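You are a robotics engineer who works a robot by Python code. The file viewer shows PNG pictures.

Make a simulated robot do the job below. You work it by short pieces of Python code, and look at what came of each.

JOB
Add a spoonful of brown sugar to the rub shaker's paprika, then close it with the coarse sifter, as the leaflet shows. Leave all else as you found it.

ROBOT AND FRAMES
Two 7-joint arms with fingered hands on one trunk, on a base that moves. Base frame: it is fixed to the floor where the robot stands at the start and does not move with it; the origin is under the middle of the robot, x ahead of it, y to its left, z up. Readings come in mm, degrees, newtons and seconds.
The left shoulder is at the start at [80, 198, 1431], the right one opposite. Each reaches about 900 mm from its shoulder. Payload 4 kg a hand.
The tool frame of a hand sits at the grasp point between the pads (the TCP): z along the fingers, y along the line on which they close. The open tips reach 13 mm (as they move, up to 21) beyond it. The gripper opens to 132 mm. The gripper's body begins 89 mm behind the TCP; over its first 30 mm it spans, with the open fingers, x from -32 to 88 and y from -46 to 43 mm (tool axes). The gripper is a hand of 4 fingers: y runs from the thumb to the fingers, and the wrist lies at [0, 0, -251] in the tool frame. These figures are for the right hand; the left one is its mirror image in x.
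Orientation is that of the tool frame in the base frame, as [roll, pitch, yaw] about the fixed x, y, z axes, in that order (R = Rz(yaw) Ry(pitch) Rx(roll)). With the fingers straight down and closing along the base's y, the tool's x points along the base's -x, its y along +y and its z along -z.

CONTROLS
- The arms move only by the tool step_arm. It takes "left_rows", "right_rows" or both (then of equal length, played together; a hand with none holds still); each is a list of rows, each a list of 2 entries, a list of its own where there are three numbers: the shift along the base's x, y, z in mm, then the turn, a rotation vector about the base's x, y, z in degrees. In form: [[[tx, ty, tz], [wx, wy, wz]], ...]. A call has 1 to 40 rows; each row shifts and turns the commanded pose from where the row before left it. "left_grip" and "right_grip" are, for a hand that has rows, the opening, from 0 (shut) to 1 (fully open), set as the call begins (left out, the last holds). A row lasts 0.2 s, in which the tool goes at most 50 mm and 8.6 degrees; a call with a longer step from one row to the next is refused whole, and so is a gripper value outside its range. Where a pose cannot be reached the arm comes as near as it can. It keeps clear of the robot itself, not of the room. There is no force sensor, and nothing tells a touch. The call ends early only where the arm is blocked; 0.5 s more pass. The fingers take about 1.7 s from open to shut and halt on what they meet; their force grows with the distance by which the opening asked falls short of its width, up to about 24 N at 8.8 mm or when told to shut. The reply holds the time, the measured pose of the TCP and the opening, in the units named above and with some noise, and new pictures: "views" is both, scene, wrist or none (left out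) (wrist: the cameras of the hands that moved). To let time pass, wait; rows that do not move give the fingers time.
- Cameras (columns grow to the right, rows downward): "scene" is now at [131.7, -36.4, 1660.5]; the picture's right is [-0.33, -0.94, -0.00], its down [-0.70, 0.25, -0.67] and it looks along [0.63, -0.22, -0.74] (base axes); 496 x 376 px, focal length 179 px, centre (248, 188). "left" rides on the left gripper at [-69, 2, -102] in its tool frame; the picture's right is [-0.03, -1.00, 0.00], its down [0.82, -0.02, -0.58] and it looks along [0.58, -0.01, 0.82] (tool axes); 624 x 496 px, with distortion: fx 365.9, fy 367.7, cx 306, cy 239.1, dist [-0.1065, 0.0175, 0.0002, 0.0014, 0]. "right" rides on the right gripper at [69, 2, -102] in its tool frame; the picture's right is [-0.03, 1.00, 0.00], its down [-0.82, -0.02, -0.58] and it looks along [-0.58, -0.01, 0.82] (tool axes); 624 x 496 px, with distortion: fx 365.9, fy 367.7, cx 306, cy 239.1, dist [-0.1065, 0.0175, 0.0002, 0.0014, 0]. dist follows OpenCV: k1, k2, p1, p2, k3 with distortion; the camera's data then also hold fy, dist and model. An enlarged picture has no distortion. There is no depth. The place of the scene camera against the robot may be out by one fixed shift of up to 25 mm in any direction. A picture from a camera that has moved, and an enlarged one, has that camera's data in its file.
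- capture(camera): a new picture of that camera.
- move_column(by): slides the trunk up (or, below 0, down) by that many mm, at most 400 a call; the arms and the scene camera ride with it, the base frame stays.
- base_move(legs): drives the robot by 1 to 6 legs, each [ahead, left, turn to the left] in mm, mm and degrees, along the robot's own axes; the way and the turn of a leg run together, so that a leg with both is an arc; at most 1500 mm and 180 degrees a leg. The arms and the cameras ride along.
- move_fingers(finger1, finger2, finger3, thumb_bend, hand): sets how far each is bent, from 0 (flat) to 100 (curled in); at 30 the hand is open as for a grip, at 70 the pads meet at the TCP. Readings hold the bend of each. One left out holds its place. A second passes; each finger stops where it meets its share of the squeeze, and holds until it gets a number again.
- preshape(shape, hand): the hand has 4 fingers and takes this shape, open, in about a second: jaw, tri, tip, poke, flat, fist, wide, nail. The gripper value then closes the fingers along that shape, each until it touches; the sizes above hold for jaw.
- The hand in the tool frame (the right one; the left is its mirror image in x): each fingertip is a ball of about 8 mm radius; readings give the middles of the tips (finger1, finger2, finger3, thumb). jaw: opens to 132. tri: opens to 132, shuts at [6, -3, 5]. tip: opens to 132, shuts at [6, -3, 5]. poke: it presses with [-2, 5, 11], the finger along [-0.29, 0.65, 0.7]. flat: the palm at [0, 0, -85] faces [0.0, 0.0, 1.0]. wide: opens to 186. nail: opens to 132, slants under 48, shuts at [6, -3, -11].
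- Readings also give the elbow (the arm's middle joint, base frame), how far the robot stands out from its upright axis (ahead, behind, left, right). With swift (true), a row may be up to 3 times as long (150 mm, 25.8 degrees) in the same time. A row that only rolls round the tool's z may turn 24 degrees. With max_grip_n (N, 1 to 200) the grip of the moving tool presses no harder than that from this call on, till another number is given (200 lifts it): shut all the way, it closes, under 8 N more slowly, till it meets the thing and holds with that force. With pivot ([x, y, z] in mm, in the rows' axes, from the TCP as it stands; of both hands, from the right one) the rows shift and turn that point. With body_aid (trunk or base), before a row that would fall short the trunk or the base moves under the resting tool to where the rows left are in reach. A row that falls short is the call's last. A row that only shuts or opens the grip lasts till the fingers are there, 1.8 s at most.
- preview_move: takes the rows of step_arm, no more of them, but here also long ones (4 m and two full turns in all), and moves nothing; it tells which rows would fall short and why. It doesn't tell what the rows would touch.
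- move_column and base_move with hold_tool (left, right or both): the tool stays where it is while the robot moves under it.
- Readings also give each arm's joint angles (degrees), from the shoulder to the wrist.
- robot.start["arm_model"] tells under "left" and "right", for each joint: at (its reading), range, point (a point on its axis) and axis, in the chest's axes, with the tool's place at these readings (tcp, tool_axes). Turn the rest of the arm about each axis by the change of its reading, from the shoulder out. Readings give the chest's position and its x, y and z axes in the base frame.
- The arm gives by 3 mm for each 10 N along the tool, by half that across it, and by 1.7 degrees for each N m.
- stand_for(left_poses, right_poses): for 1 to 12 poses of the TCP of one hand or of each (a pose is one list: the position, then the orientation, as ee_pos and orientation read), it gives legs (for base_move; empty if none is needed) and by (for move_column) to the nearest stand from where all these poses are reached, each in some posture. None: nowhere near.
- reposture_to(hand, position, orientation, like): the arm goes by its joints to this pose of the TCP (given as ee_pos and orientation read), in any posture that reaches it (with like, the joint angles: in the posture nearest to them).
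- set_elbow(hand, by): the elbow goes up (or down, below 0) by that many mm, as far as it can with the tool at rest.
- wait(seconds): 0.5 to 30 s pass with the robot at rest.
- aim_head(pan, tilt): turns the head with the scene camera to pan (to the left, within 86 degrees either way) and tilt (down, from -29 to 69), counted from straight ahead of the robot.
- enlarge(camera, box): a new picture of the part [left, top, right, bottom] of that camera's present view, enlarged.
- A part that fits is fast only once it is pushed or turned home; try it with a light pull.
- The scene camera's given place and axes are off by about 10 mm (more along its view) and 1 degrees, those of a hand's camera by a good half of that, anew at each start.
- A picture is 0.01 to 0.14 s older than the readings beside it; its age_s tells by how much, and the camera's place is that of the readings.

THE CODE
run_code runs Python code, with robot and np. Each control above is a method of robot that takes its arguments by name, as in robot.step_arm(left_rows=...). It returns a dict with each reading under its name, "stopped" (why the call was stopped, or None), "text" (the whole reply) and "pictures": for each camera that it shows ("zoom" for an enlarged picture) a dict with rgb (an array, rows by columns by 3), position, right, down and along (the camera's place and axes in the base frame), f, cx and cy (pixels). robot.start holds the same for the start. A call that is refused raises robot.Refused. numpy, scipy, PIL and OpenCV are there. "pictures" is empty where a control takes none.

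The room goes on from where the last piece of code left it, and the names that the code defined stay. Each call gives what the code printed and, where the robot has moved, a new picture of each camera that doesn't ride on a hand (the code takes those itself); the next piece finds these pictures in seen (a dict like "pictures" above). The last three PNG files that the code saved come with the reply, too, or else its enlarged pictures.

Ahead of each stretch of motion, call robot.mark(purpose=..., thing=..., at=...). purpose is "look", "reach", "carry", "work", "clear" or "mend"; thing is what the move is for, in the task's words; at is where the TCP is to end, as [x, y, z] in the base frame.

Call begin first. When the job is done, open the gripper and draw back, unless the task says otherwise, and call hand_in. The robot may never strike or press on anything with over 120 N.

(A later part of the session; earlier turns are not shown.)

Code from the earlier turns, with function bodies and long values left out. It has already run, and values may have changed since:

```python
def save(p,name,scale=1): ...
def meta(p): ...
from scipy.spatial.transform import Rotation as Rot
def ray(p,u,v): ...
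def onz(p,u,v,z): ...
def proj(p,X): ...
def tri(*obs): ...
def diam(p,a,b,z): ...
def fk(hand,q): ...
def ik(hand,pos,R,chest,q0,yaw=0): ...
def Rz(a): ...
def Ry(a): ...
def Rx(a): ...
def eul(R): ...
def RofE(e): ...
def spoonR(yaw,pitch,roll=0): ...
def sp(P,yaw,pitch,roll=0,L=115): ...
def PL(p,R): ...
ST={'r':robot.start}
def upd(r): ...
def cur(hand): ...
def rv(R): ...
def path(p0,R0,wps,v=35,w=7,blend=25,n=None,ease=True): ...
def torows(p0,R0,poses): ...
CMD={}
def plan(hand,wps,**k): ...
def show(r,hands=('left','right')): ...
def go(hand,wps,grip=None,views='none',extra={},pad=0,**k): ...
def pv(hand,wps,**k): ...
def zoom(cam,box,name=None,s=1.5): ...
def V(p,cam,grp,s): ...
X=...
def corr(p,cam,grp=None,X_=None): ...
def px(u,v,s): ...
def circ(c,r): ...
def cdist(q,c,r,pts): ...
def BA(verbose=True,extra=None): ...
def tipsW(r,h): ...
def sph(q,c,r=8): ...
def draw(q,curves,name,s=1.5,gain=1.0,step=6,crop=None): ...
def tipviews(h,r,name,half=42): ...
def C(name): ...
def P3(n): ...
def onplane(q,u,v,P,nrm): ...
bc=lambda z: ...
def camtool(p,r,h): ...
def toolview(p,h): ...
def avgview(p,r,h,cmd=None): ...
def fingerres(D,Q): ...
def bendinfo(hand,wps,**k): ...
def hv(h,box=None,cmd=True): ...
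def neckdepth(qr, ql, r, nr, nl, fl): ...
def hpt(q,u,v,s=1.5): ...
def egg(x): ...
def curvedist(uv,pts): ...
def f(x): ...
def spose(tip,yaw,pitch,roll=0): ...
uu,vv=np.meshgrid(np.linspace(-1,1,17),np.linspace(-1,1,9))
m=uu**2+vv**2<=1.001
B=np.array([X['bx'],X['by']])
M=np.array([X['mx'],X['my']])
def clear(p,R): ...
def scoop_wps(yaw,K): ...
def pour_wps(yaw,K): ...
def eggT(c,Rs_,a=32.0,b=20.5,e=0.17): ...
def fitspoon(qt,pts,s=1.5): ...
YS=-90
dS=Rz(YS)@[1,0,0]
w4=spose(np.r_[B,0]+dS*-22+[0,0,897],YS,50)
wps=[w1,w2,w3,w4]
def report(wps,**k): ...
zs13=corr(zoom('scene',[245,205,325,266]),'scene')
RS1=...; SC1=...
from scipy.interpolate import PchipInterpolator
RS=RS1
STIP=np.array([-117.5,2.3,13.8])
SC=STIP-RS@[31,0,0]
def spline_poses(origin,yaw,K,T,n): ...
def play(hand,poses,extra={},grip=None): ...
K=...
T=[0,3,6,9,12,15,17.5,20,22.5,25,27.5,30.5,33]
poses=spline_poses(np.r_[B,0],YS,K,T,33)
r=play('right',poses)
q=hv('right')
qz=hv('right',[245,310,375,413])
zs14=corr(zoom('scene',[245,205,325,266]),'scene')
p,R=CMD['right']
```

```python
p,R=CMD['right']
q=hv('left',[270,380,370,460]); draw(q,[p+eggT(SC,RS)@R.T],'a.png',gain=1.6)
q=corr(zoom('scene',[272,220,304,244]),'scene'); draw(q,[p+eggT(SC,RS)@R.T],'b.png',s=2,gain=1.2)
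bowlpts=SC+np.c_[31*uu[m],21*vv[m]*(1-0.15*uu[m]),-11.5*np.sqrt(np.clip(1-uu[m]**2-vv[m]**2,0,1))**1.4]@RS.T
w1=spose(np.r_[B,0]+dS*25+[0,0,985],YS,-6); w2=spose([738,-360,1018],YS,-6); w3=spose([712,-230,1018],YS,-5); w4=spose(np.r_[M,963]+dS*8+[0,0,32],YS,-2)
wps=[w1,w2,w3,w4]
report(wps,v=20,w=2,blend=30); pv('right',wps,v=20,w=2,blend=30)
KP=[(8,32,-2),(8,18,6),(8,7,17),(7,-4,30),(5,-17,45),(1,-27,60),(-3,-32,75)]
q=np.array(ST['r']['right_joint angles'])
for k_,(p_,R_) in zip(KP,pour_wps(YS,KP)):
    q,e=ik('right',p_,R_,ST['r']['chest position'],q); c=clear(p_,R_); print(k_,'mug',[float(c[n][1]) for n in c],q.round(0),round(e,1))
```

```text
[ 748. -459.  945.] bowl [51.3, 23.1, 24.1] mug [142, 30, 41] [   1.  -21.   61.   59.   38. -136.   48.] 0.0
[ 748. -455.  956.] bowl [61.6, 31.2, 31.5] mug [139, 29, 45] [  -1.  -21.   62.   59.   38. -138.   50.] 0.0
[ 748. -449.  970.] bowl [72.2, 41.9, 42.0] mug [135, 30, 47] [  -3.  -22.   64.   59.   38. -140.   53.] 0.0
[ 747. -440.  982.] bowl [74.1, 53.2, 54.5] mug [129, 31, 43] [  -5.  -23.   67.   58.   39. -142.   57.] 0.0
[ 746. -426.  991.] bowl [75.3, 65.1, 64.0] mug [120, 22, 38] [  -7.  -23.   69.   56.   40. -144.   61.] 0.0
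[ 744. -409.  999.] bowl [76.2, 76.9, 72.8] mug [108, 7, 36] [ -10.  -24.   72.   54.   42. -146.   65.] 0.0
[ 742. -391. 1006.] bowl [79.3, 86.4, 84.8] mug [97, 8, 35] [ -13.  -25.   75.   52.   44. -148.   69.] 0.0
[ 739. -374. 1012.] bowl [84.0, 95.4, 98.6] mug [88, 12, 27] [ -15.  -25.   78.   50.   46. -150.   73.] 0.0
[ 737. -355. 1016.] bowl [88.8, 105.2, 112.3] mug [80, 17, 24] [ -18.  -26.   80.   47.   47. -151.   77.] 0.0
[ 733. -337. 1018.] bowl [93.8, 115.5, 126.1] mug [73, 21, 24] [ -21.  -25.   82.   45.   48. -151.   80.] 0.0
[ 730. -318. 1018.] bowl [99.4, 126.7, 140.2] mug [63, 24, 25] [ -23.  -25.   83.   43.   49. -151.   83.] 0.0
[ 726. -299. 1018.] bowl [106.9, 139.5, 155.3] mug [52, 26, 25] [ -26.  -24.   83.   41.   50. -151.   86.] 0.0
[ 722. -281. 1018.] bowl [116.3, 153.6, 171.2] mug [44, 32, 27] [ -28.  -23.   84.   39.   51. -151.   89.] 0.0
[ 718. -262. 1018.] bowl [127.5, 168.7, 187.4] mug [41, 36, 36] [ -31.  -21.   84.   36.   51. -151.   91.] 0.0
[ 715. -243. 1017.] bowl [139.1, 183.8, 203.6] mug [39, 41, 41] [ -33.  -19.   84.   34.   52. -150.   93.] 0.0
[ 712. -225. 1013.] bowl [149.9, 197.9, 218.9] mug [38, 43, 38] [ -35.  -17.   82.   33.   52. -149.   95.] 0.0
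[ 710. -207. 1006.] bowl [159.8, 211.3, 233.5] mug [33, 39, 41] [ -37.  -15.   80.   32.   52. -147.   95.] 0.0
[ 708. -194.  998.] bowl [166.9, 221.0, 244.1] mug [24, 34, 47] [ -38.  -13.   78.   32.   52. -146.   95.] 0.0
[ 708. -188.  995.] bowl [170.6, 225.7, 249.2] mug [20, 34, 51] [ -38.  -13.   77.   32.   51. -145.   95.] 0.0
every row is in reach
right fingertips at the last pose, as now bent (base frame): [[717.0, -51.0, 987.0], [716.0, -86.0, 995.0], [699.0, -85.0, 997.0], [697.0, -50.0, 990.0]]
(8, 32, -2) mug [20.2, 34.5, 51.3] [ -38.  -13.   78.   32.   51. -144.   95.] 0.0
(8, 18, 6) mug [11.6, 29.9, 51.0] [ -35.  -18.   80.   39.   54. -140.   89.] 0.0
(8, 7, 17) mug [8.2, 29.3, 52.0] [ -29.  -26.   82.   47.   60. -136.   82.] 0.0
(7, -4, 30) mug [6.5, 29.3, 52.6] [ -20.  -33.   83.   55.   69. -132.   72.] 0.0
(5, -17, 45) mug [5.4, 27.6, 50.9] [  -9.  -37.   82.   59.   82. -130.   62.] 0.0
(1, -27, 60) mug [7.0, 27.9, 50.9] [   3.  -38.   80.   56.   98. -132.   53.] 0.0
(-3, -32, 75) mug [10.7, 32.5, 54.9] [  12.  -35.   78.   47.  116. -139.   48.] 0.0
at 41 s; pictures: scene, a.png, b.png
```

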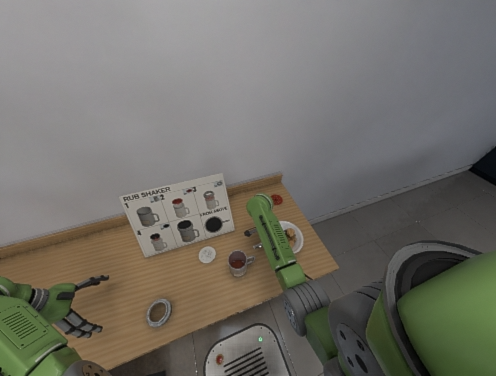

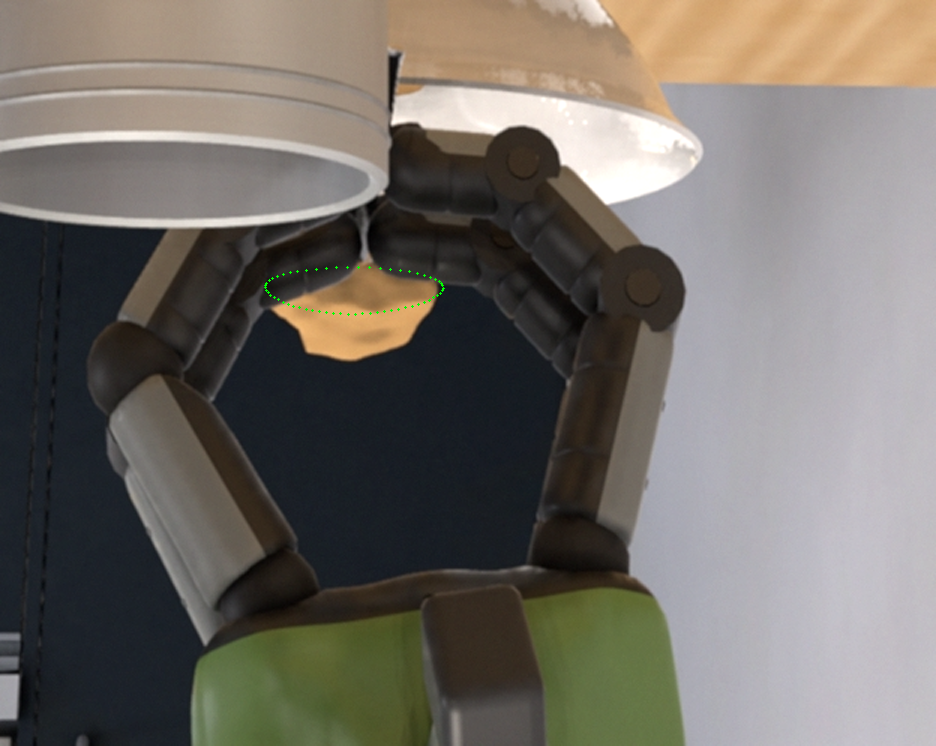

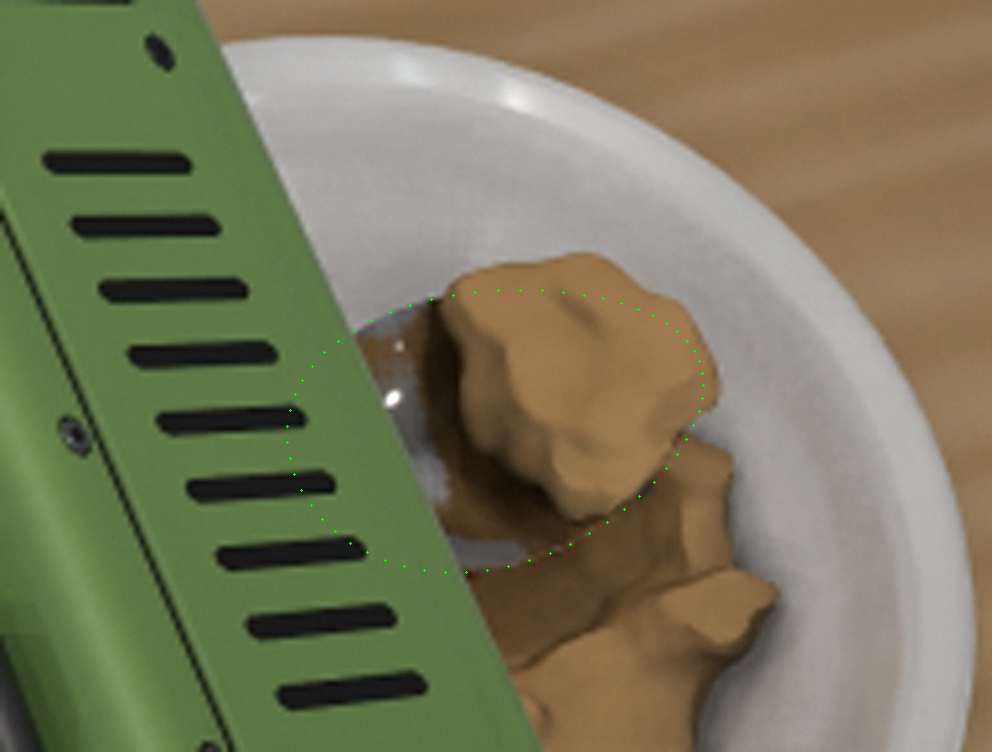

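```python
w1=spose(np.r_[B,0]+dS*32+[4,0,1000],YS,-4); w2=spose([745,-370,1016],YS,-4); w3=spose([712,-230,1014],YS,-3); w4=spose(np.r_[M,963]+dS*8+[0,0,30],YS,0)
wps=[w1,w2,w3,w4]
print([int(min(c[n][1] for n in c)) for c in [clear(*x) for x in path(*CMD['right'],wps,v=20,w=2,blend=25)]])
rr=pv('right',wps,v=20,w=2,blend=25)
if 'every row' in rr['text']:
    robot.mark(purpose='carry',thing='spoonful of brown sugar (to the rub shaker)',at=[float(x) for x in w4[0]])
    r=go('right',wps,v=20,w=2,blend=25); p,R=CMD['right']
    mc=lambda z:[X['mx'],X['my'],z]
    q=hv('right',[205,300,415,467]); pr15=q; draw(q,[circ(mc(X['mz']),X['mr']),circ(mc(X['mz']),X['mri']),p+eggT(SC,RS)@R.T],'a.png',gain=1.3)
    q=corr(zoom('scene',[208,238,268,284]),'scene'); draw(q,[circ(mc(X['mz']),X['mr']),p+eggT(SC,RS)@R.T],'b.png',s=2,gain=1.2)
    q=hv('left',[220,350,370,470]); draw(q,[circ(mc(X['mz']),X['mr']),p+eggT(SC,RS)@R.T],'c.png',gain=1.6)
```

```text
[30, 32, 39, 38, 28, 20, 21, 22, 24, 26, 27, 27, 29, 38, 37, 36, 32, 23, 19]
every row is in reach
right fingertips at the last pose, as now bent (base frame): [[717.0, -51.0, 990.0], [716.0, -86.0, 996.0], [699.0, -86.0, 999.0], [697.0, -50.0, 993.0]]
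t 45.3 stopped None chest [318.9, -87.5, 1429.2]
right [707.4, -68.2, 983.3] [-172.8, 11.3, 90.1] w 3.6 q [-37.9, -14.6, 80.9, 29.8, 49.1, -139.8, 91.4] elb [494.6, -208.3, 1232.2]
  err [ 0.6  2.  -0.4] [ 0.  -0.1 -0. ] rows 19
at 45 s; pictures: scene, a.png, b.png, c.png
```

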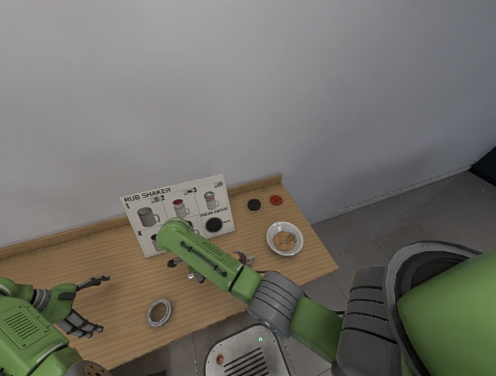

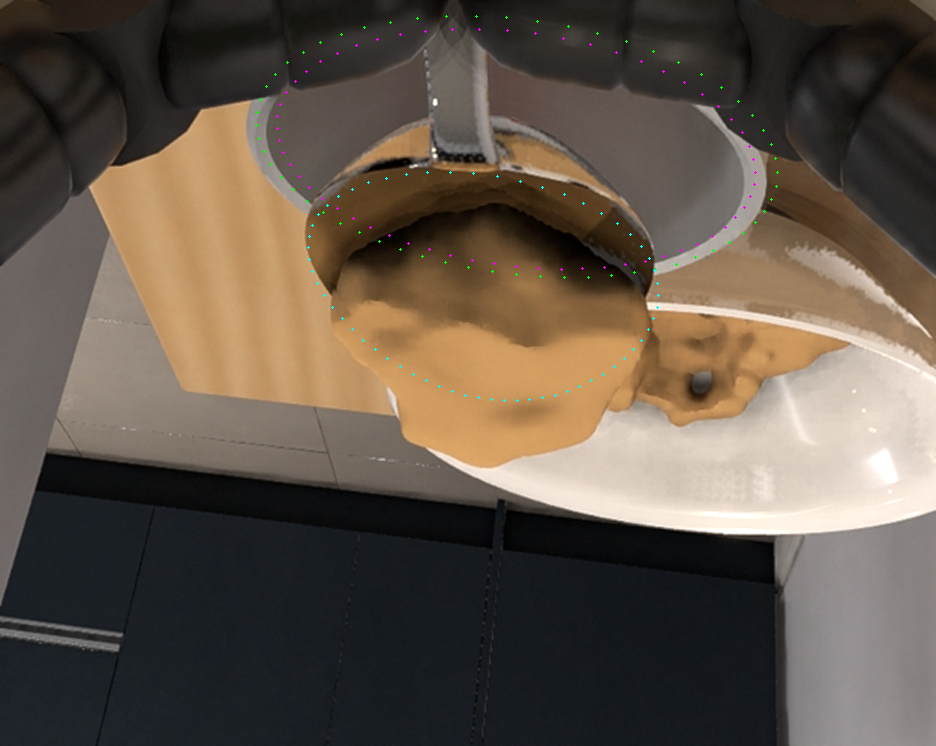

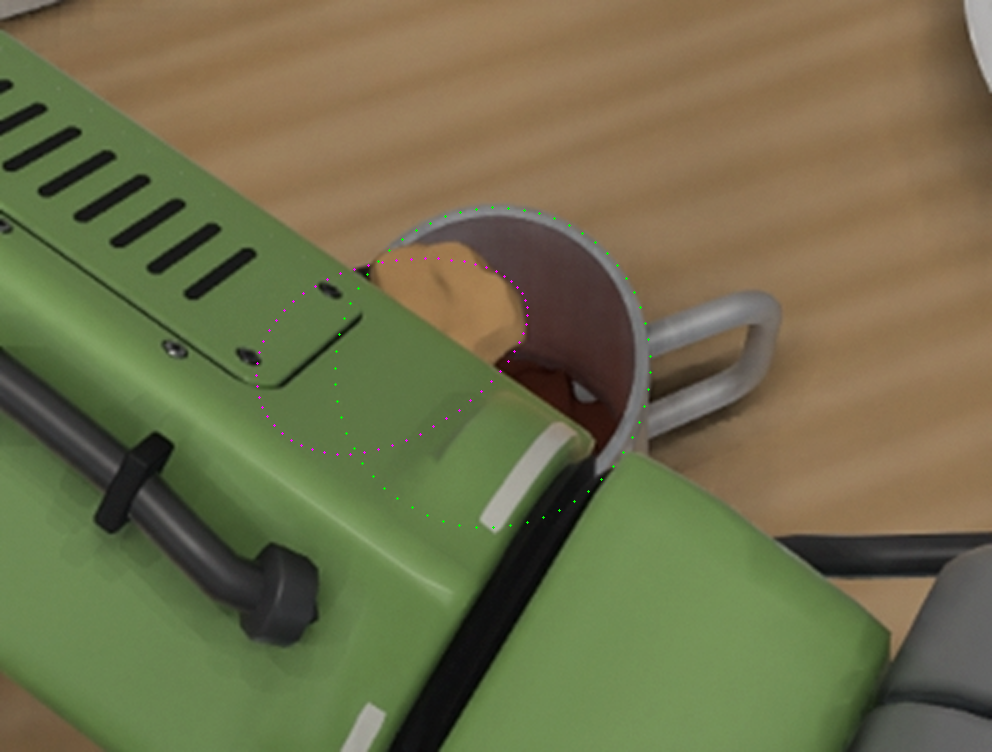

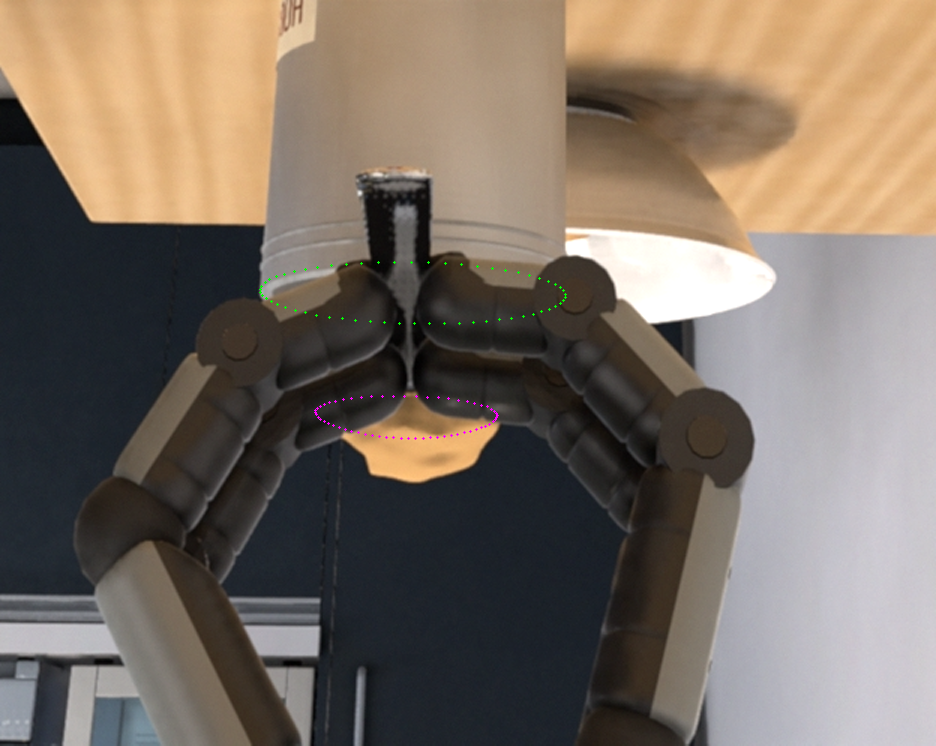

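```python
KP=[(5.5,30,0),(9,18,6),(9,8,17),(8,-3,30),(5,-16,45),(1,-26,60),(-3,-31,75)]
O=np.r_[M+[-1.2,-2.5],963]
poses=spline_poses(O,YS,KP,[0,3,5.5,8.5,11.5,14.5,18],18); poses+= [poses[-1]]*3
t=robot.preview_move(right_rows=torows(*CMD['right'],poses))['text']; print(t)
if 'every row' in t:
    robot.mark(purpose='work',thing='brown sugar (tip it into the rub shaker)',at=[float(x) for x in poses[-1][0]])
    r=play('right',poses); p,R=CMD['right']
    q=hv('right',[205,300,415,467]); pr16=q; draw(q,[circ(mc(X['mz']),X['mr']),p+eggT(SC,RS)@R.T],'a.png',gain=1.5,step=12)
    q=corr(zoom('scene',[208,238,268,284]),'scene'); draw(q,[circ(mc(X['mz']),X['mr'])],'b.png',s=2,gain=1.2,step=12)
    q=hv('left',[200,310,400,470]); draw(q,[circ(mc(X['mz']),X['mr'])],'c.png',gain=1.6,step=12)
```

```text
every row is in reach
right fingertips at the last pose, as now bent (base frame): [[716.0, -142.0, 1064.0], [715.0, -157.0, 1031.0], [698.0, -158.0, 1032.0], [696.0, -144.0, 1065.0]]
t 50.2 stopped None chest [318.1, -88.5, 1424.3]
right [705.9, -140.1, 1042.3] [-173.0, -63.5, 90.4] w 3.7 q [12.7, -37.1, 84.1, 40.7, 113.5, -137.3, 43.7] elb [443.6, -295.3, 1203.8]
  err [ 0.3 -0.  -1.2] [-0.2  0.   0.1] rows 21
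at 50 s; pictures: scene, a.png, b.png, c.png
```

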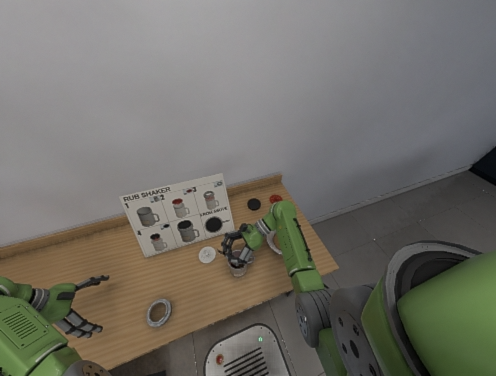

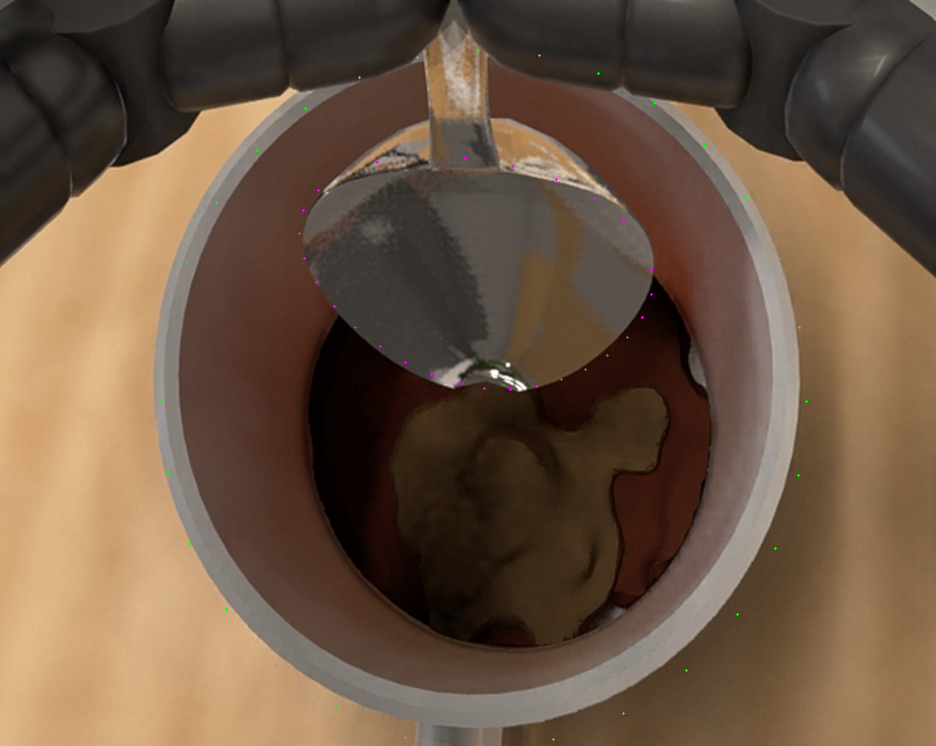

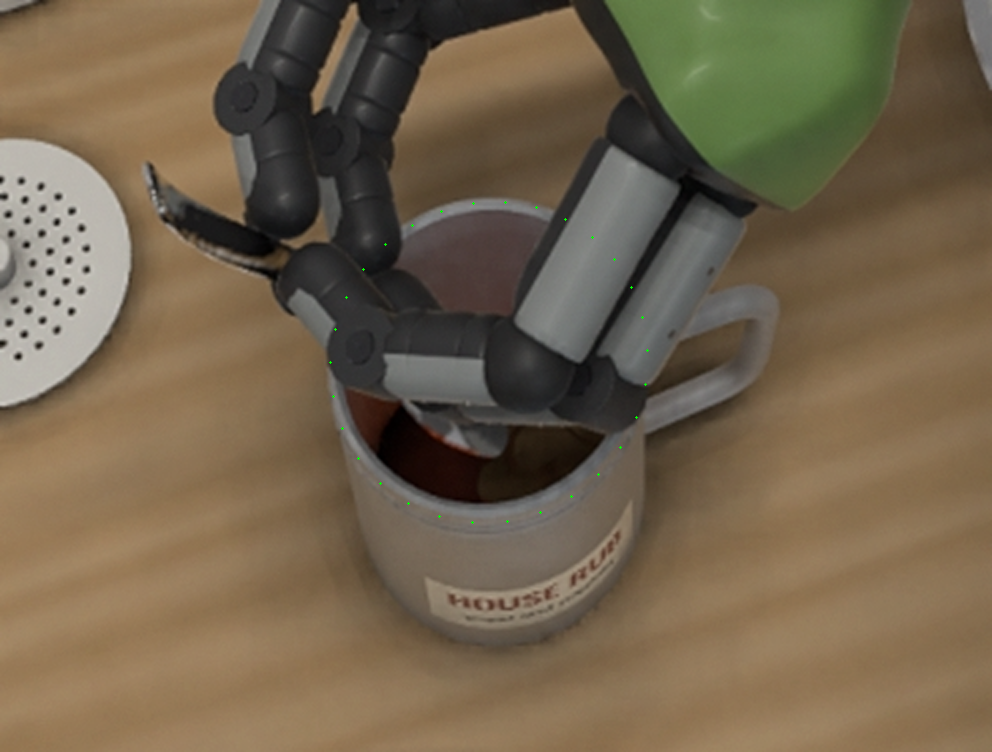

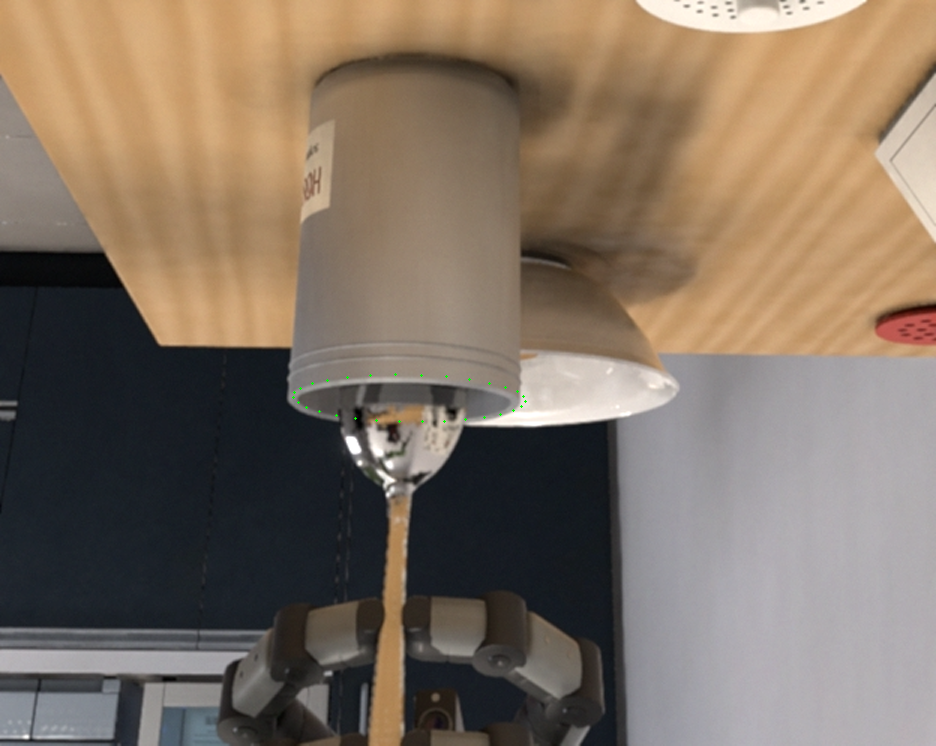

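```python
Rput=spoonR(4.9,-11.0); Pput=np.array([717.6,33.2,864.3])
print('tip at put',Pput+Rput@STIP,'lowest',(Pput+bowlpts@Rput.T)[:,2].min())
w1=spose(np.r_[M+[0,3],992],YS,62); w2=spose([775,-80,985],-55,22); w3=(Pput+[0,-6,48],spoonR(0,-10)); w4=(Pput+[0,0,10],Rput)
wps=[w1,w2,w3,w4]
report(wps,v=32,w=6.5,blend=25); rr=pv('right',wps,v=32,w=6.5,blend=25)
```

```text
tip at put [834.9  45.6 873.2] lowest 861.744024274564
[ 707. -179.  942.] bowl [160.9, 197.0, 182.3] mug [13, 41, 64] [  12.  -39.   86.   42.  112. -137.   46.] 0.0
[ 707. -179.  963.] bowl [166.7, 211.2, 210.1] mug [21, 59, 82] [   8.  -42.   90.   46.  108. -136.   51.] 0.0
[ 709. -176.  985.] bowl [176.8, 228.8, 240.0] mug [33, 78, 101] [   3.  -43.   94.   49.  103. -136.   56.] 0.0
[ 715. -170.  989.] bowl [183.2, 238.4, 256.9] mug [31, 79, 103] [  -2.  -41.   94.   50.   99. -136.   58.] 0.0
[ 723. -161.  987.] bowl [189.2, 245.1, 265.5] mug [25, 76, 101] [  -7.  -37.   93.   49.   94. -136.   58.] 0.0
[ 731. -152.  985.] bowl [196.7, 252.9, 274.2] mug [22, 75, 101] [ -12.  -34.   91.   47.   90. -137.   58.] 0.0
[ 739. -141.  984.] bowl [205.9, 261.8, 284.1] mug [24, 77, 102] [ -17.  -29.   89.   46.   85. -137.   59.] 0.0
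[ 747. -130.  984.] bowl [216.6, 271.7, 291.7] mug [32, 82, 105] [ -22.  -24.   87.   43.   81. -138.   59.] 0.0
[ 756. -117.  984.] bowl [228.9, 282.7, 300.2] mug [43, 90, 110] [ -27.  -19.   84.   41.   77. -139.   60.] 0.0
[ 764. -102.  984.] bowl [242.8, 294.7, 309.7] mug [56, 100, 115] [ -31.  -14.   81.   38.   73. -141.   60.] 0.0
[772. -87. 984.] bowl [257.7, 307.0, 319.3] mug [71, 112, 122] [ -35.   -8.   76.   36.   69. -141.   60.] 0.0
[781. -75. 980.] bowl [268.3, 313.8, 321.8] mug [83, 119, 123] [ -38.   -5.   72.   36.   65. -141.   56.] 0.0
[792. -66. 973.] bowl [274.1, 315.8, 318.2] mug [93, 122, 118] [ -39.   -5.   69.   40.   61. -139.   50.] 0.0
[802. -56. 965.] bowl [281.3, 318.6, 313.0] mug [101, 126, 114] [ -41.   -5.   65.   43.   58. -137.   43.] 0.0
[810. -45. 958.] bowl [289.8, 322.2, 308.7] mug [111, 131, 111] [ -42.   -5.   62.   46.   54. -135.   37.] 0.0
[818. -34. 951.] bowl [299.5, 326.6, 305.4] mug [121, 138, 107] [ -43.   -5.   59.   49.   49. -132.   30.] 0.0
[824. -21. 944.] bowl [308.4, 331.8, 303.1] mug [132, 145, 104] [ -44.   -5.   56.   52.   45. -129.   22.] 0.0
[829.  -9. 938.] bowl [317.3, 337.5, 301.8] mug [143, 152, 103] [ -46.   -6.   53.   55.   41. -125.   15.] 0.0
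[833.   5. 931.] bowl [327.0, 343.7, 301.5] mug [152, 158, 104] [ -47.   -6.   50.   57.   37. -121.    8.] 0.0
[835.  18. 925.] bowl [337.1, 350.3, 302.1] mug [161, 162, 106] [ -48.   -7.   47.   59.   33. -117.    1.] 0.0
[836.  31. 912.] bowl [347.6, 356.7, 303.6] mug [170, 164, 110] [ -48.   -7.   44.   60.   29. -111.   -6.] 0.0
[835.  41. 893.] bowl [356.4, 361.5, 305.8] mug [177, 166, 111] [ -49.   -6.   41.   60.   26. -106.  -11.] 0.0
[835.  46. 883.] bowl [360.7, 364.1, 307.3] mug [180, 168, 112] [ -49.   -5.   39.   59.   25. -103.  -14.] 0.0
every row is in reach
right fingertips at the last pose, as now bent (base frame): [[697.0, 40.0, 882.0], [733.0, 42.0, 888.0], [734.0, 26.0, 888.0], [699.0, 20.0, 882.0]]
at 50 s; pictures: scene
```

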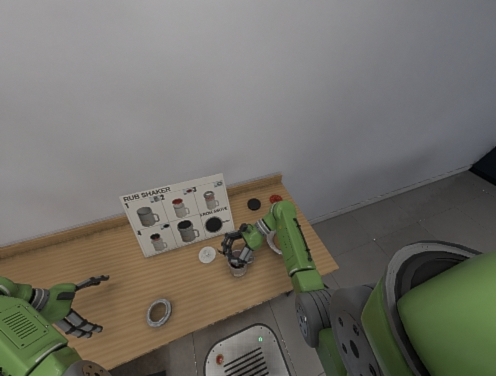

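```python
Pput=np.array([718.0,32.2,863.2])
poses=path(*CMD['right'],[w1,w2,w3,(Pput+[0,0,9],Rput)],v=32,w=6.5,blend=25)+[(Pput+[0,0,4],Rput),(Pput+[0,0,1.2],Rput),(Pput,Rput)]
robot.mark(purpose='carry',thing='spoon (back to its place)',at=[float(x) for x in Pput])
r=play('right',poses)
q=hv('left',[208,215,418,382]); draw(q,[np.array([P3('send'),P3('sneck'),P3('stip')])],'b.png',gain=1.7,step=12)
q=hv('right'); draw(q,[],'a.png',gain=1.3)
```

```text
t 51.4 stopped stopped in row 2 (right hand): the arm was blocked (arm near the robot's body); the commanded pose is now the measured one chest [318.9, -87.6, 1415.1]
right [707.0, -138.2, 1047.2] [-172.8, -62.4, 90.1] w 3.7 q [11.9, -37.7, 84.0, 44.8, 114.6, -138.9, 48.3] elb [436.7, -297.2, 1196.8]
t: 51.4
left_ee_pos: [715.1, 287.7, 1000.0]
left_orientation: [-179.9, -20.2, -90.1]
left_gripper_width: 131.7
left_shape: jaw
left_bend: [30.0, 30.0, 30.0, 30.0]
left_fingertips: [[-17.8, 73.9, 4.7], [18.5, 73.8, 4.9], [18.1, -74.0, 3.6], [-18.3, -74.6, 5.6]]
left_joint angles: [39.9, -18.3, 77.6, 44.0, 131.2, 154.8, -100.1]
left_elbow: [481.8, 179.9, 1201.6]
right_ee_pos: [707.0, -138.2, 1047.2]
right_orientation: [-172.8, -62.4, 90.1]
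right_gripper_width: 3.7
right_shape: nail
right_bend: [74.0, 75.0, 74.0, 58.0]
right_fingertips: [[18.2, 8.7, -12.2], [-18.6, 7.8, -10.4], [-18.0, -8.6, -10.7], [18.0, -11.0, -11.9]]
right_joint angles: [11.9, -37.7, 84.0, 44.8, 114.6, -138.9, 48.3]
right_elbow: [436.7, -297.2, 1196.8]
right joints allow a turn about the tool's z of: [30.0, -250.0]
trunk travel left (down, up): [-826.0, 14.0]
robot x, y, heading: [316.4, -88.2, -0.0]
stands out: [487.0, 275.0, 519.0, 329.0]
chest position: [318.9, -87.6, 1415.1]
chest axes: [[1.0, 0.0002, -0.0017], [-0.0002, 1.0, -0.0004], [0.0017, 0.0004, 1.0]]
head pan, tilt: [-19.5, 47.9]
stopped in row 2 (right hand): the arm was blocked (arm near the robot's body); the commanded pose is now the measured one
  err [ -11.  -170.4  184. ] [ 48.8  64.5 -77. ] rows 26
at 51 s; pictures: scene, b.png, a.png
```

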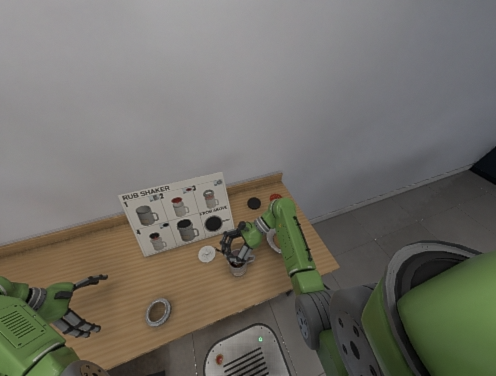

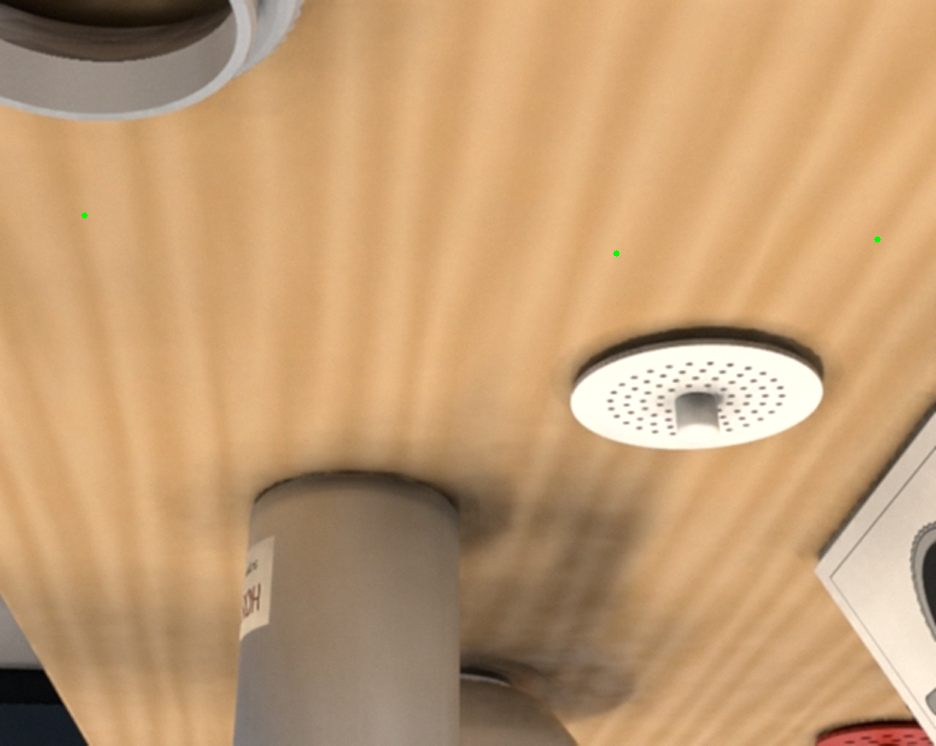

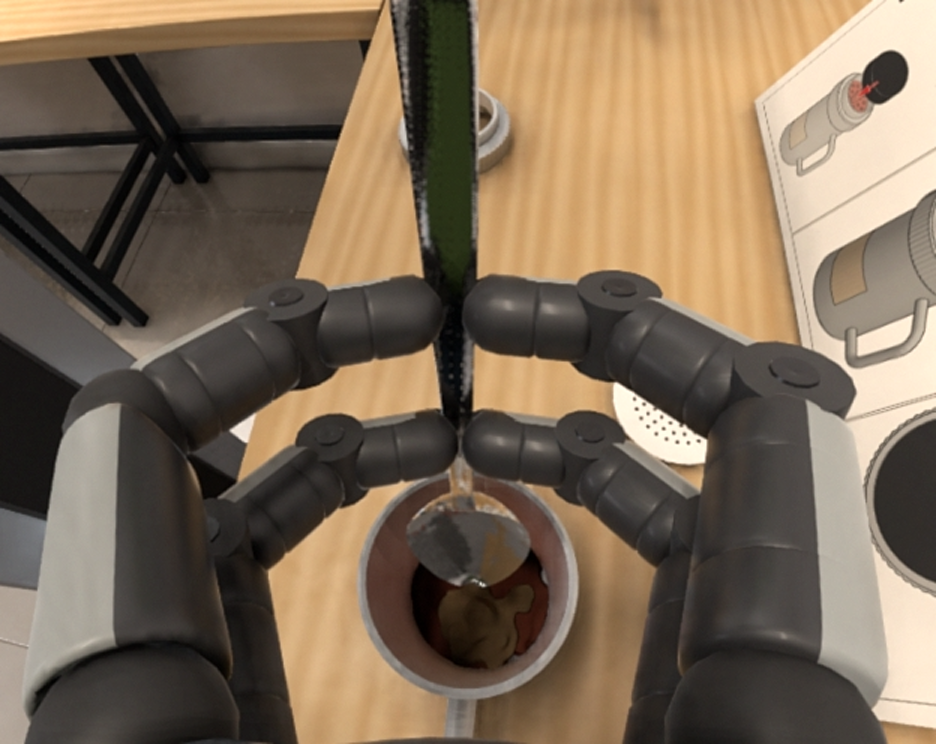

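```python
CMD['right']=cur('right'); p,R=CMD['right']; print(p+R@STIP, Rot.from_matrix(R@RS).as_euler('ZYX',degrees=True))
w0=spose(np.r_[M+[3,-3],955],-76,58); w1=spose(np.r_[M+[8,2],982],-66,40); w2=spose([775,-90,985],-45,14); w3=(Pput+[0,-6,48],spoonR(0,-10))
wps=[w0,w1,w2,w3,(Pput+[0,0,9],Rput)]
report(wps,v=28,w=6.5,blend=20); rr=pv('right',wps,v=28,w=6.5,blend=20)
```

```text
[ 707.6 -180.2  936.6] [-90.4  73.7  -0.3]
[ 708. -181.  938.] bowl [158.7, 194.7, 180.9] mug [13, 38, 60] [  11.  -38.   85.   44.  114. -140.   49.] 0.0
[ 708. -182.  942.] bowl [158.1, 198.2, 192.9] mug [13, 39, 61] [   9.  -37.   86.   44.  112. -142.   51.] 0.0
[ 709. -183.  947.] bowl [158.1, 202.7, 205.2] mug [14, 41, 64] [   5.  -36.   88.   44.  110. -145.   54.] 0.0
[ 710. -183.  953.] bowl [159.1, 207.6, 216.1] mug [15, 44, 66] [   1.  -35.   90.   43.  108. -148.   56.] 0.0
[ 712. -183.  960.] bowl [161.0, 213.1, 228.4] mug [16, 48, 70] [  -3.  -35.   92.   44.  105. -149.   58.] 0.0
[ 713. -182.  968.] bowl [164.1, 219.4, 241.7] mug [19, 52, 74] [  -8.  -36.   93.   45.  101. -150.   60.] 0.0
[ 715. -180.  976.] bowl [168.9, 226.2, 250.8] mug [23, 57, 78] [ -12.  -36.   94.   46.   97. -152.   63.] 0.0
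[ 721. -173.  981.] bowl [176.8, 234.4, 257.6] mug [22, 59, 81] [ -17.  -34.   93.   46.   92. -153.   64.] 0.0
[ 732. -159.  982.] bowl [188.8, 244.4, 264.5] mug [17, 60, 83] [ -23.  -30.   90.   47.   87. -153.   64.] 0.0
[ 744. -143.  982.] bowl [203.0, 255.8, 272.4] mug [20, 64, 85] [ -28.  -25.   86.   47.   82. -152.   63.] 0.0
[ 755. -127.  983.] bowl [219.0, 268.4, 281.5] mug [32, 73, 90] [ -33.  -21.   81.   47.   77. -152.   63.] 0.0
[ 765. -109.  984.] bowl [236.2, 282.1, 291.7] mug [48, 85, 96] [ -37.  -16.   77.   46.   71. -152.   62.] 0.0
[776. -91. 983.] bowl [251.6, 294.7, 300.1] mug [65, 97, 101] [ -41.  -11.   71.   47.   66. -151.   59.] 0.0
[787. -76. 975.] bowl [262.5, 301.3, 300.8] mug [79, 105, 100] [ -43.   -9.   66.   51.   61. -149.   53.] 0.0
[798. -62. 966.] bowl [273.4, 307.1, 299.9] mug [91, 113, 99] [ -44.   -8.   60.   55.   57. -145.   45.] 0.0
[808. -47. 957.] bowl [285.8, 313.9, 297.3] mug [105, 122, 99] [ -45.   -7.   55.   59.   52. -141.   36.] 0.0
[816. -31. 948.] bowl [297.9, 321.6, 296.0] mug [119, 133, 96] [ -46.   -6.   51.   62.   48. -137.   28.] 0.0
[824. -15. 940.] bowl [309.9, 330.1, 296.0] mug [134, 144, 96] [ -47.   -5.   47.   64.   43. -132.   19.] 0.0
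[829.   1. 931.] bowl [322.8, 339.2, 297.3] mug [147, 153, 99] [ -47.   -5.   43.   66.   39. -127.   10.] 0.0
[834.  18. 923.] bowl [336.2, 348.8, 299.9] mug [160, 159, 104] [ -48.   -5.   40.   68.   35. -121.    2.] 0.0
[836.  32. 908.] bowl [348.2, 356.4, 302.6] mug [170, 163, 109] [ -48.   -4.   37.   68.   31. -115.   -5.] 0.0
[836.  41. 890.] bowl [356.3, 360.9, 304.9] mug [176, 166, 110] [ -49.   -3.   34.   67.   28. -110.  -10.] 0.0
[835.  45. 881.] bowl [360.0, 363.3, 306.2] mug [179, 167, 110] [ -49.   -2.   32.   67.   27. -108.  -12.] 0.0
every row is in reach
right fingertips at the last pose, as now bent (base frame): [[697.0, 41.0, 880.0], [732.0, 43.0, 886.0], [734.0, 27.0, 886.0], [698.0, 21.0, 880.0]]
at 51 s; pictures: scene
```

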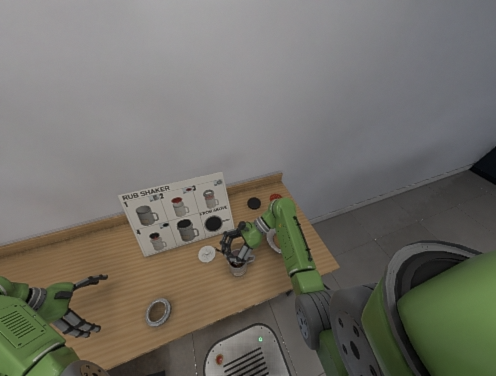

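```python
w0=spose(np.r_[M+[3,-3],953],-74,57); w1=spose(np.r_[M+[8,2],980],-64,38)
poses=path(*CMD['right'],[w0,w1,w2,w3,(Pput+[0,0,9],Rput)],v=28,w=6.5,blend=20)+[(Pput+[0,0,4],Rput),(Pput+[0,0,1.2],Rput),(Pput,Rput)]
t=robot.preview_move(right_rows=torows(*CMD['right'],poses))['text']; print(t[:200])
if 'every row' in t:
    robot.mark(purpose='carry',thing='spoon (back to its place)',at=[float(x) for x in Pput])
    r=play('right',poses)
    q=hv('left',[208,215,418,382]); draw(q,[np.array([P3('send'),P3('sneck'),P3('stip')])],'b.png',gain=1.7,step=12)
    q=hv('right'); draw(q,[],'a.png',gain=1.3)
```

```text
every row is in reach
right fingertips at the last pose, as now bent (base frame): [[697.0, 40.0, 871.0], [732.0, 43.0, 877.0], [734.0, 27.0, 877.0], [698.0, 20.0, 871.0]]
t 57.0 stopped None chest [316.6, -87.8, 1416.5]
right [717.6, 35.0, 865.5] [-179.9, 11.3, -175.0] w 4.2 q [-49.3, -4.1, 37.5, 60.3, 24.5, -103.5, -13.3] elb [466.3, -201.6, 1127.3]
  err [-0.4  2.8  2.3] [-0.1 -0.3  0.1] rows 26
at 57 s; pictures: scene, b.png, a.png
```

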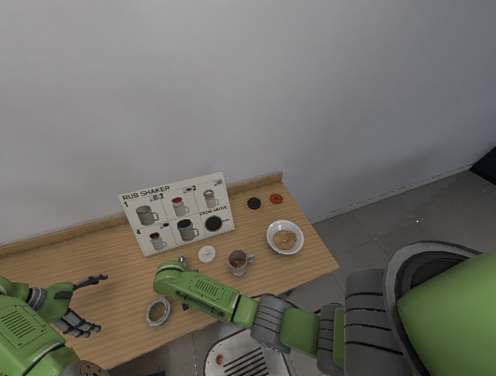

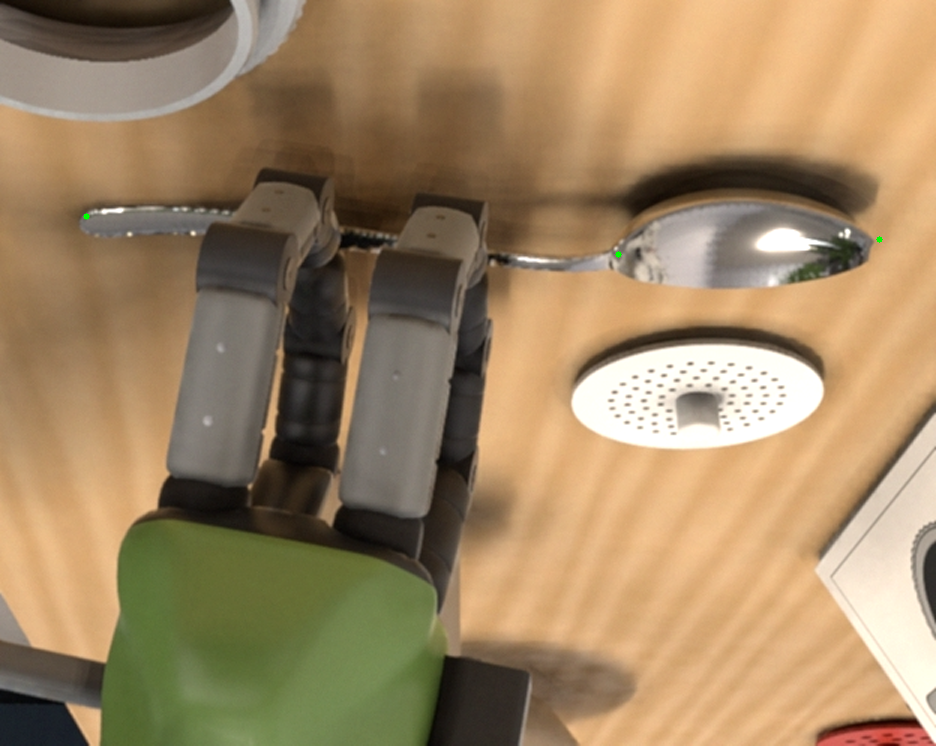

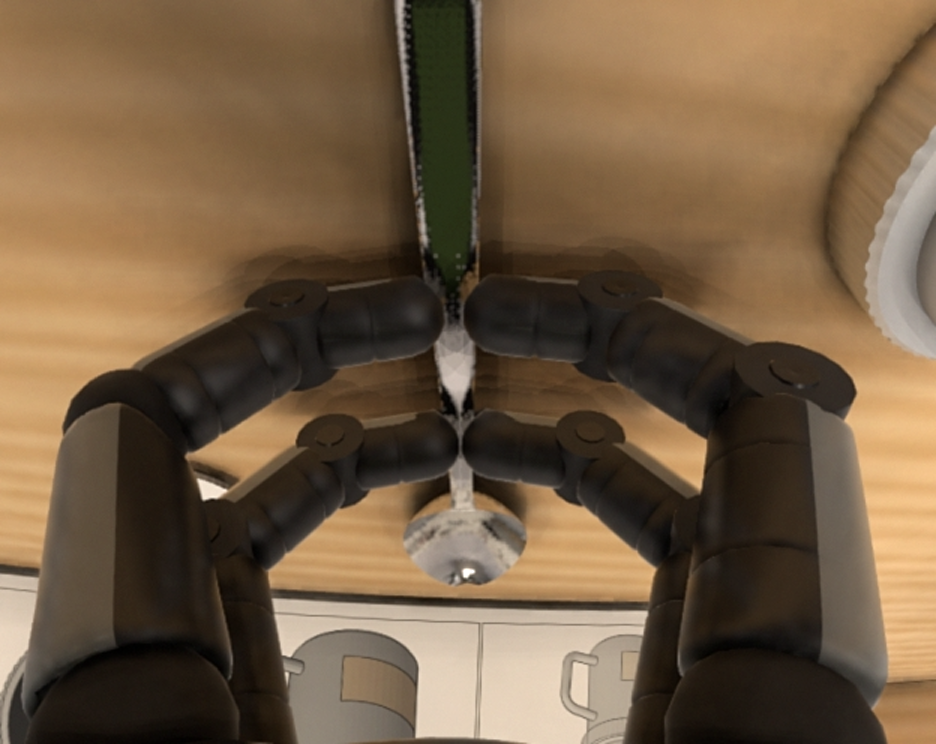

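```python
robot.mark(purpose='clear',thing='spoon',at=[718,35,910])
p,R=CMD['right']
r=play('right',[(p+[0,0,-1.5],R)])
r=upd(robot.step_arm(right_rows=[[[0,0,0],[0,0,0]]],right_grip=0.2,views='none')); print(r['right_gripper_width'],r['right_fingertips'])
p,R=CMD['right']; CMD['right']=(p+[-0.3,2.2,1.8],R)
KN=np.array([X['rx'],X['ry'],X['dz']+1.5])
def knobpose(K,yaw,pitch):
    R=spoonR(yaw,pitch); return np.array(K,float)-R@[18,0,-1]+[0,0,4.5*abs(np.sin(np.radians(pitch)))],R
for pit in (-15,-20,-25,-30,-35):
    P,Rr=knobpose(KN,-20,pit); print(pit,P,ik('right',P,Rr,r['chest position'],np.array([15,45,0,25,25,-90,-60.])))
    print(robot.preview_move(right_rows=torows(*CMD['right'],[(np.array([730,0,1010.]),spoonR(0,pit)),(np.array([800,-400,1010.]),Rr),(P+[0,0,40],Rr),(P,Rr)]))['text'].split('\n')[0])
q=hv('left',[208,215,418,382]); draw(q,[np.array([P3('send'),P3('sneck'),P3('stip')])],'b.png',gain=1.7,step=12)
```

```text
t 57.2 stopped None chest [316.3, -87.7, 1416.5]
right [717.5, 35.2, 865.5] [-179.9, 11.3, -175.0] w 4.1 q [-49.3, -4.1, 37.5, 60.3, 24.5, -103.4, -13.3] elb [466.3, -201.6, 1127.3]
  err [-0.5  3.   3.8] [-0.1 -0.3  0.1] rows 1
26.6 [[18.0, 21.6, -11.0], [-18.4, 22.1, -11.7], [-17.6, -21.5, -11.0], [17.7, -21.2, -11.0]]
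-15 [1006.7 -507.   867.9] (array([ 20. ,  62. , -12.1,  18.8,  16.6, -61.5, -73.5]), np.float64(11.576183250402881))
right hand would fall short: row 4 (row 4: the arm is stretched; short by 28.0 mm and 0.0 degrees; the last pose is in reach with the trunk moved by -50.0 mm; with body_aid the robot looks for a place from which the rows are in reach)
-20 [1006.3 -506.9  869.8] (array([ 20. ,  53.1,  -5.4,  25.1,  16.7, -61.9, -73.3]), np.float64(0.005910724515328784))
every row is in reach
-25 [1005.8 -506.7  871.7] (array([ 20. ,  40.8,   1.6,  37. ,  17.4, -63.9, -72.7]), np.float64(0.001100509608429731))
every row is in reach
-30 [1005.2 -506.5  873.5] (array([ 20. ,  33.9,   4. ,  44.4,  16.5, -61.3, -73.5]), np.float64(0.0014453385165192451))
every row is in reach
-35 [1004.5 -506.2  875.2] (array([ 20. ,  28.9,   4.8,  49.9,  15.2, -56.9, -74.9]), np.float64(0.0017876886367057978))
every row is in reach
at 59 s; pictures: scene, b.png
```

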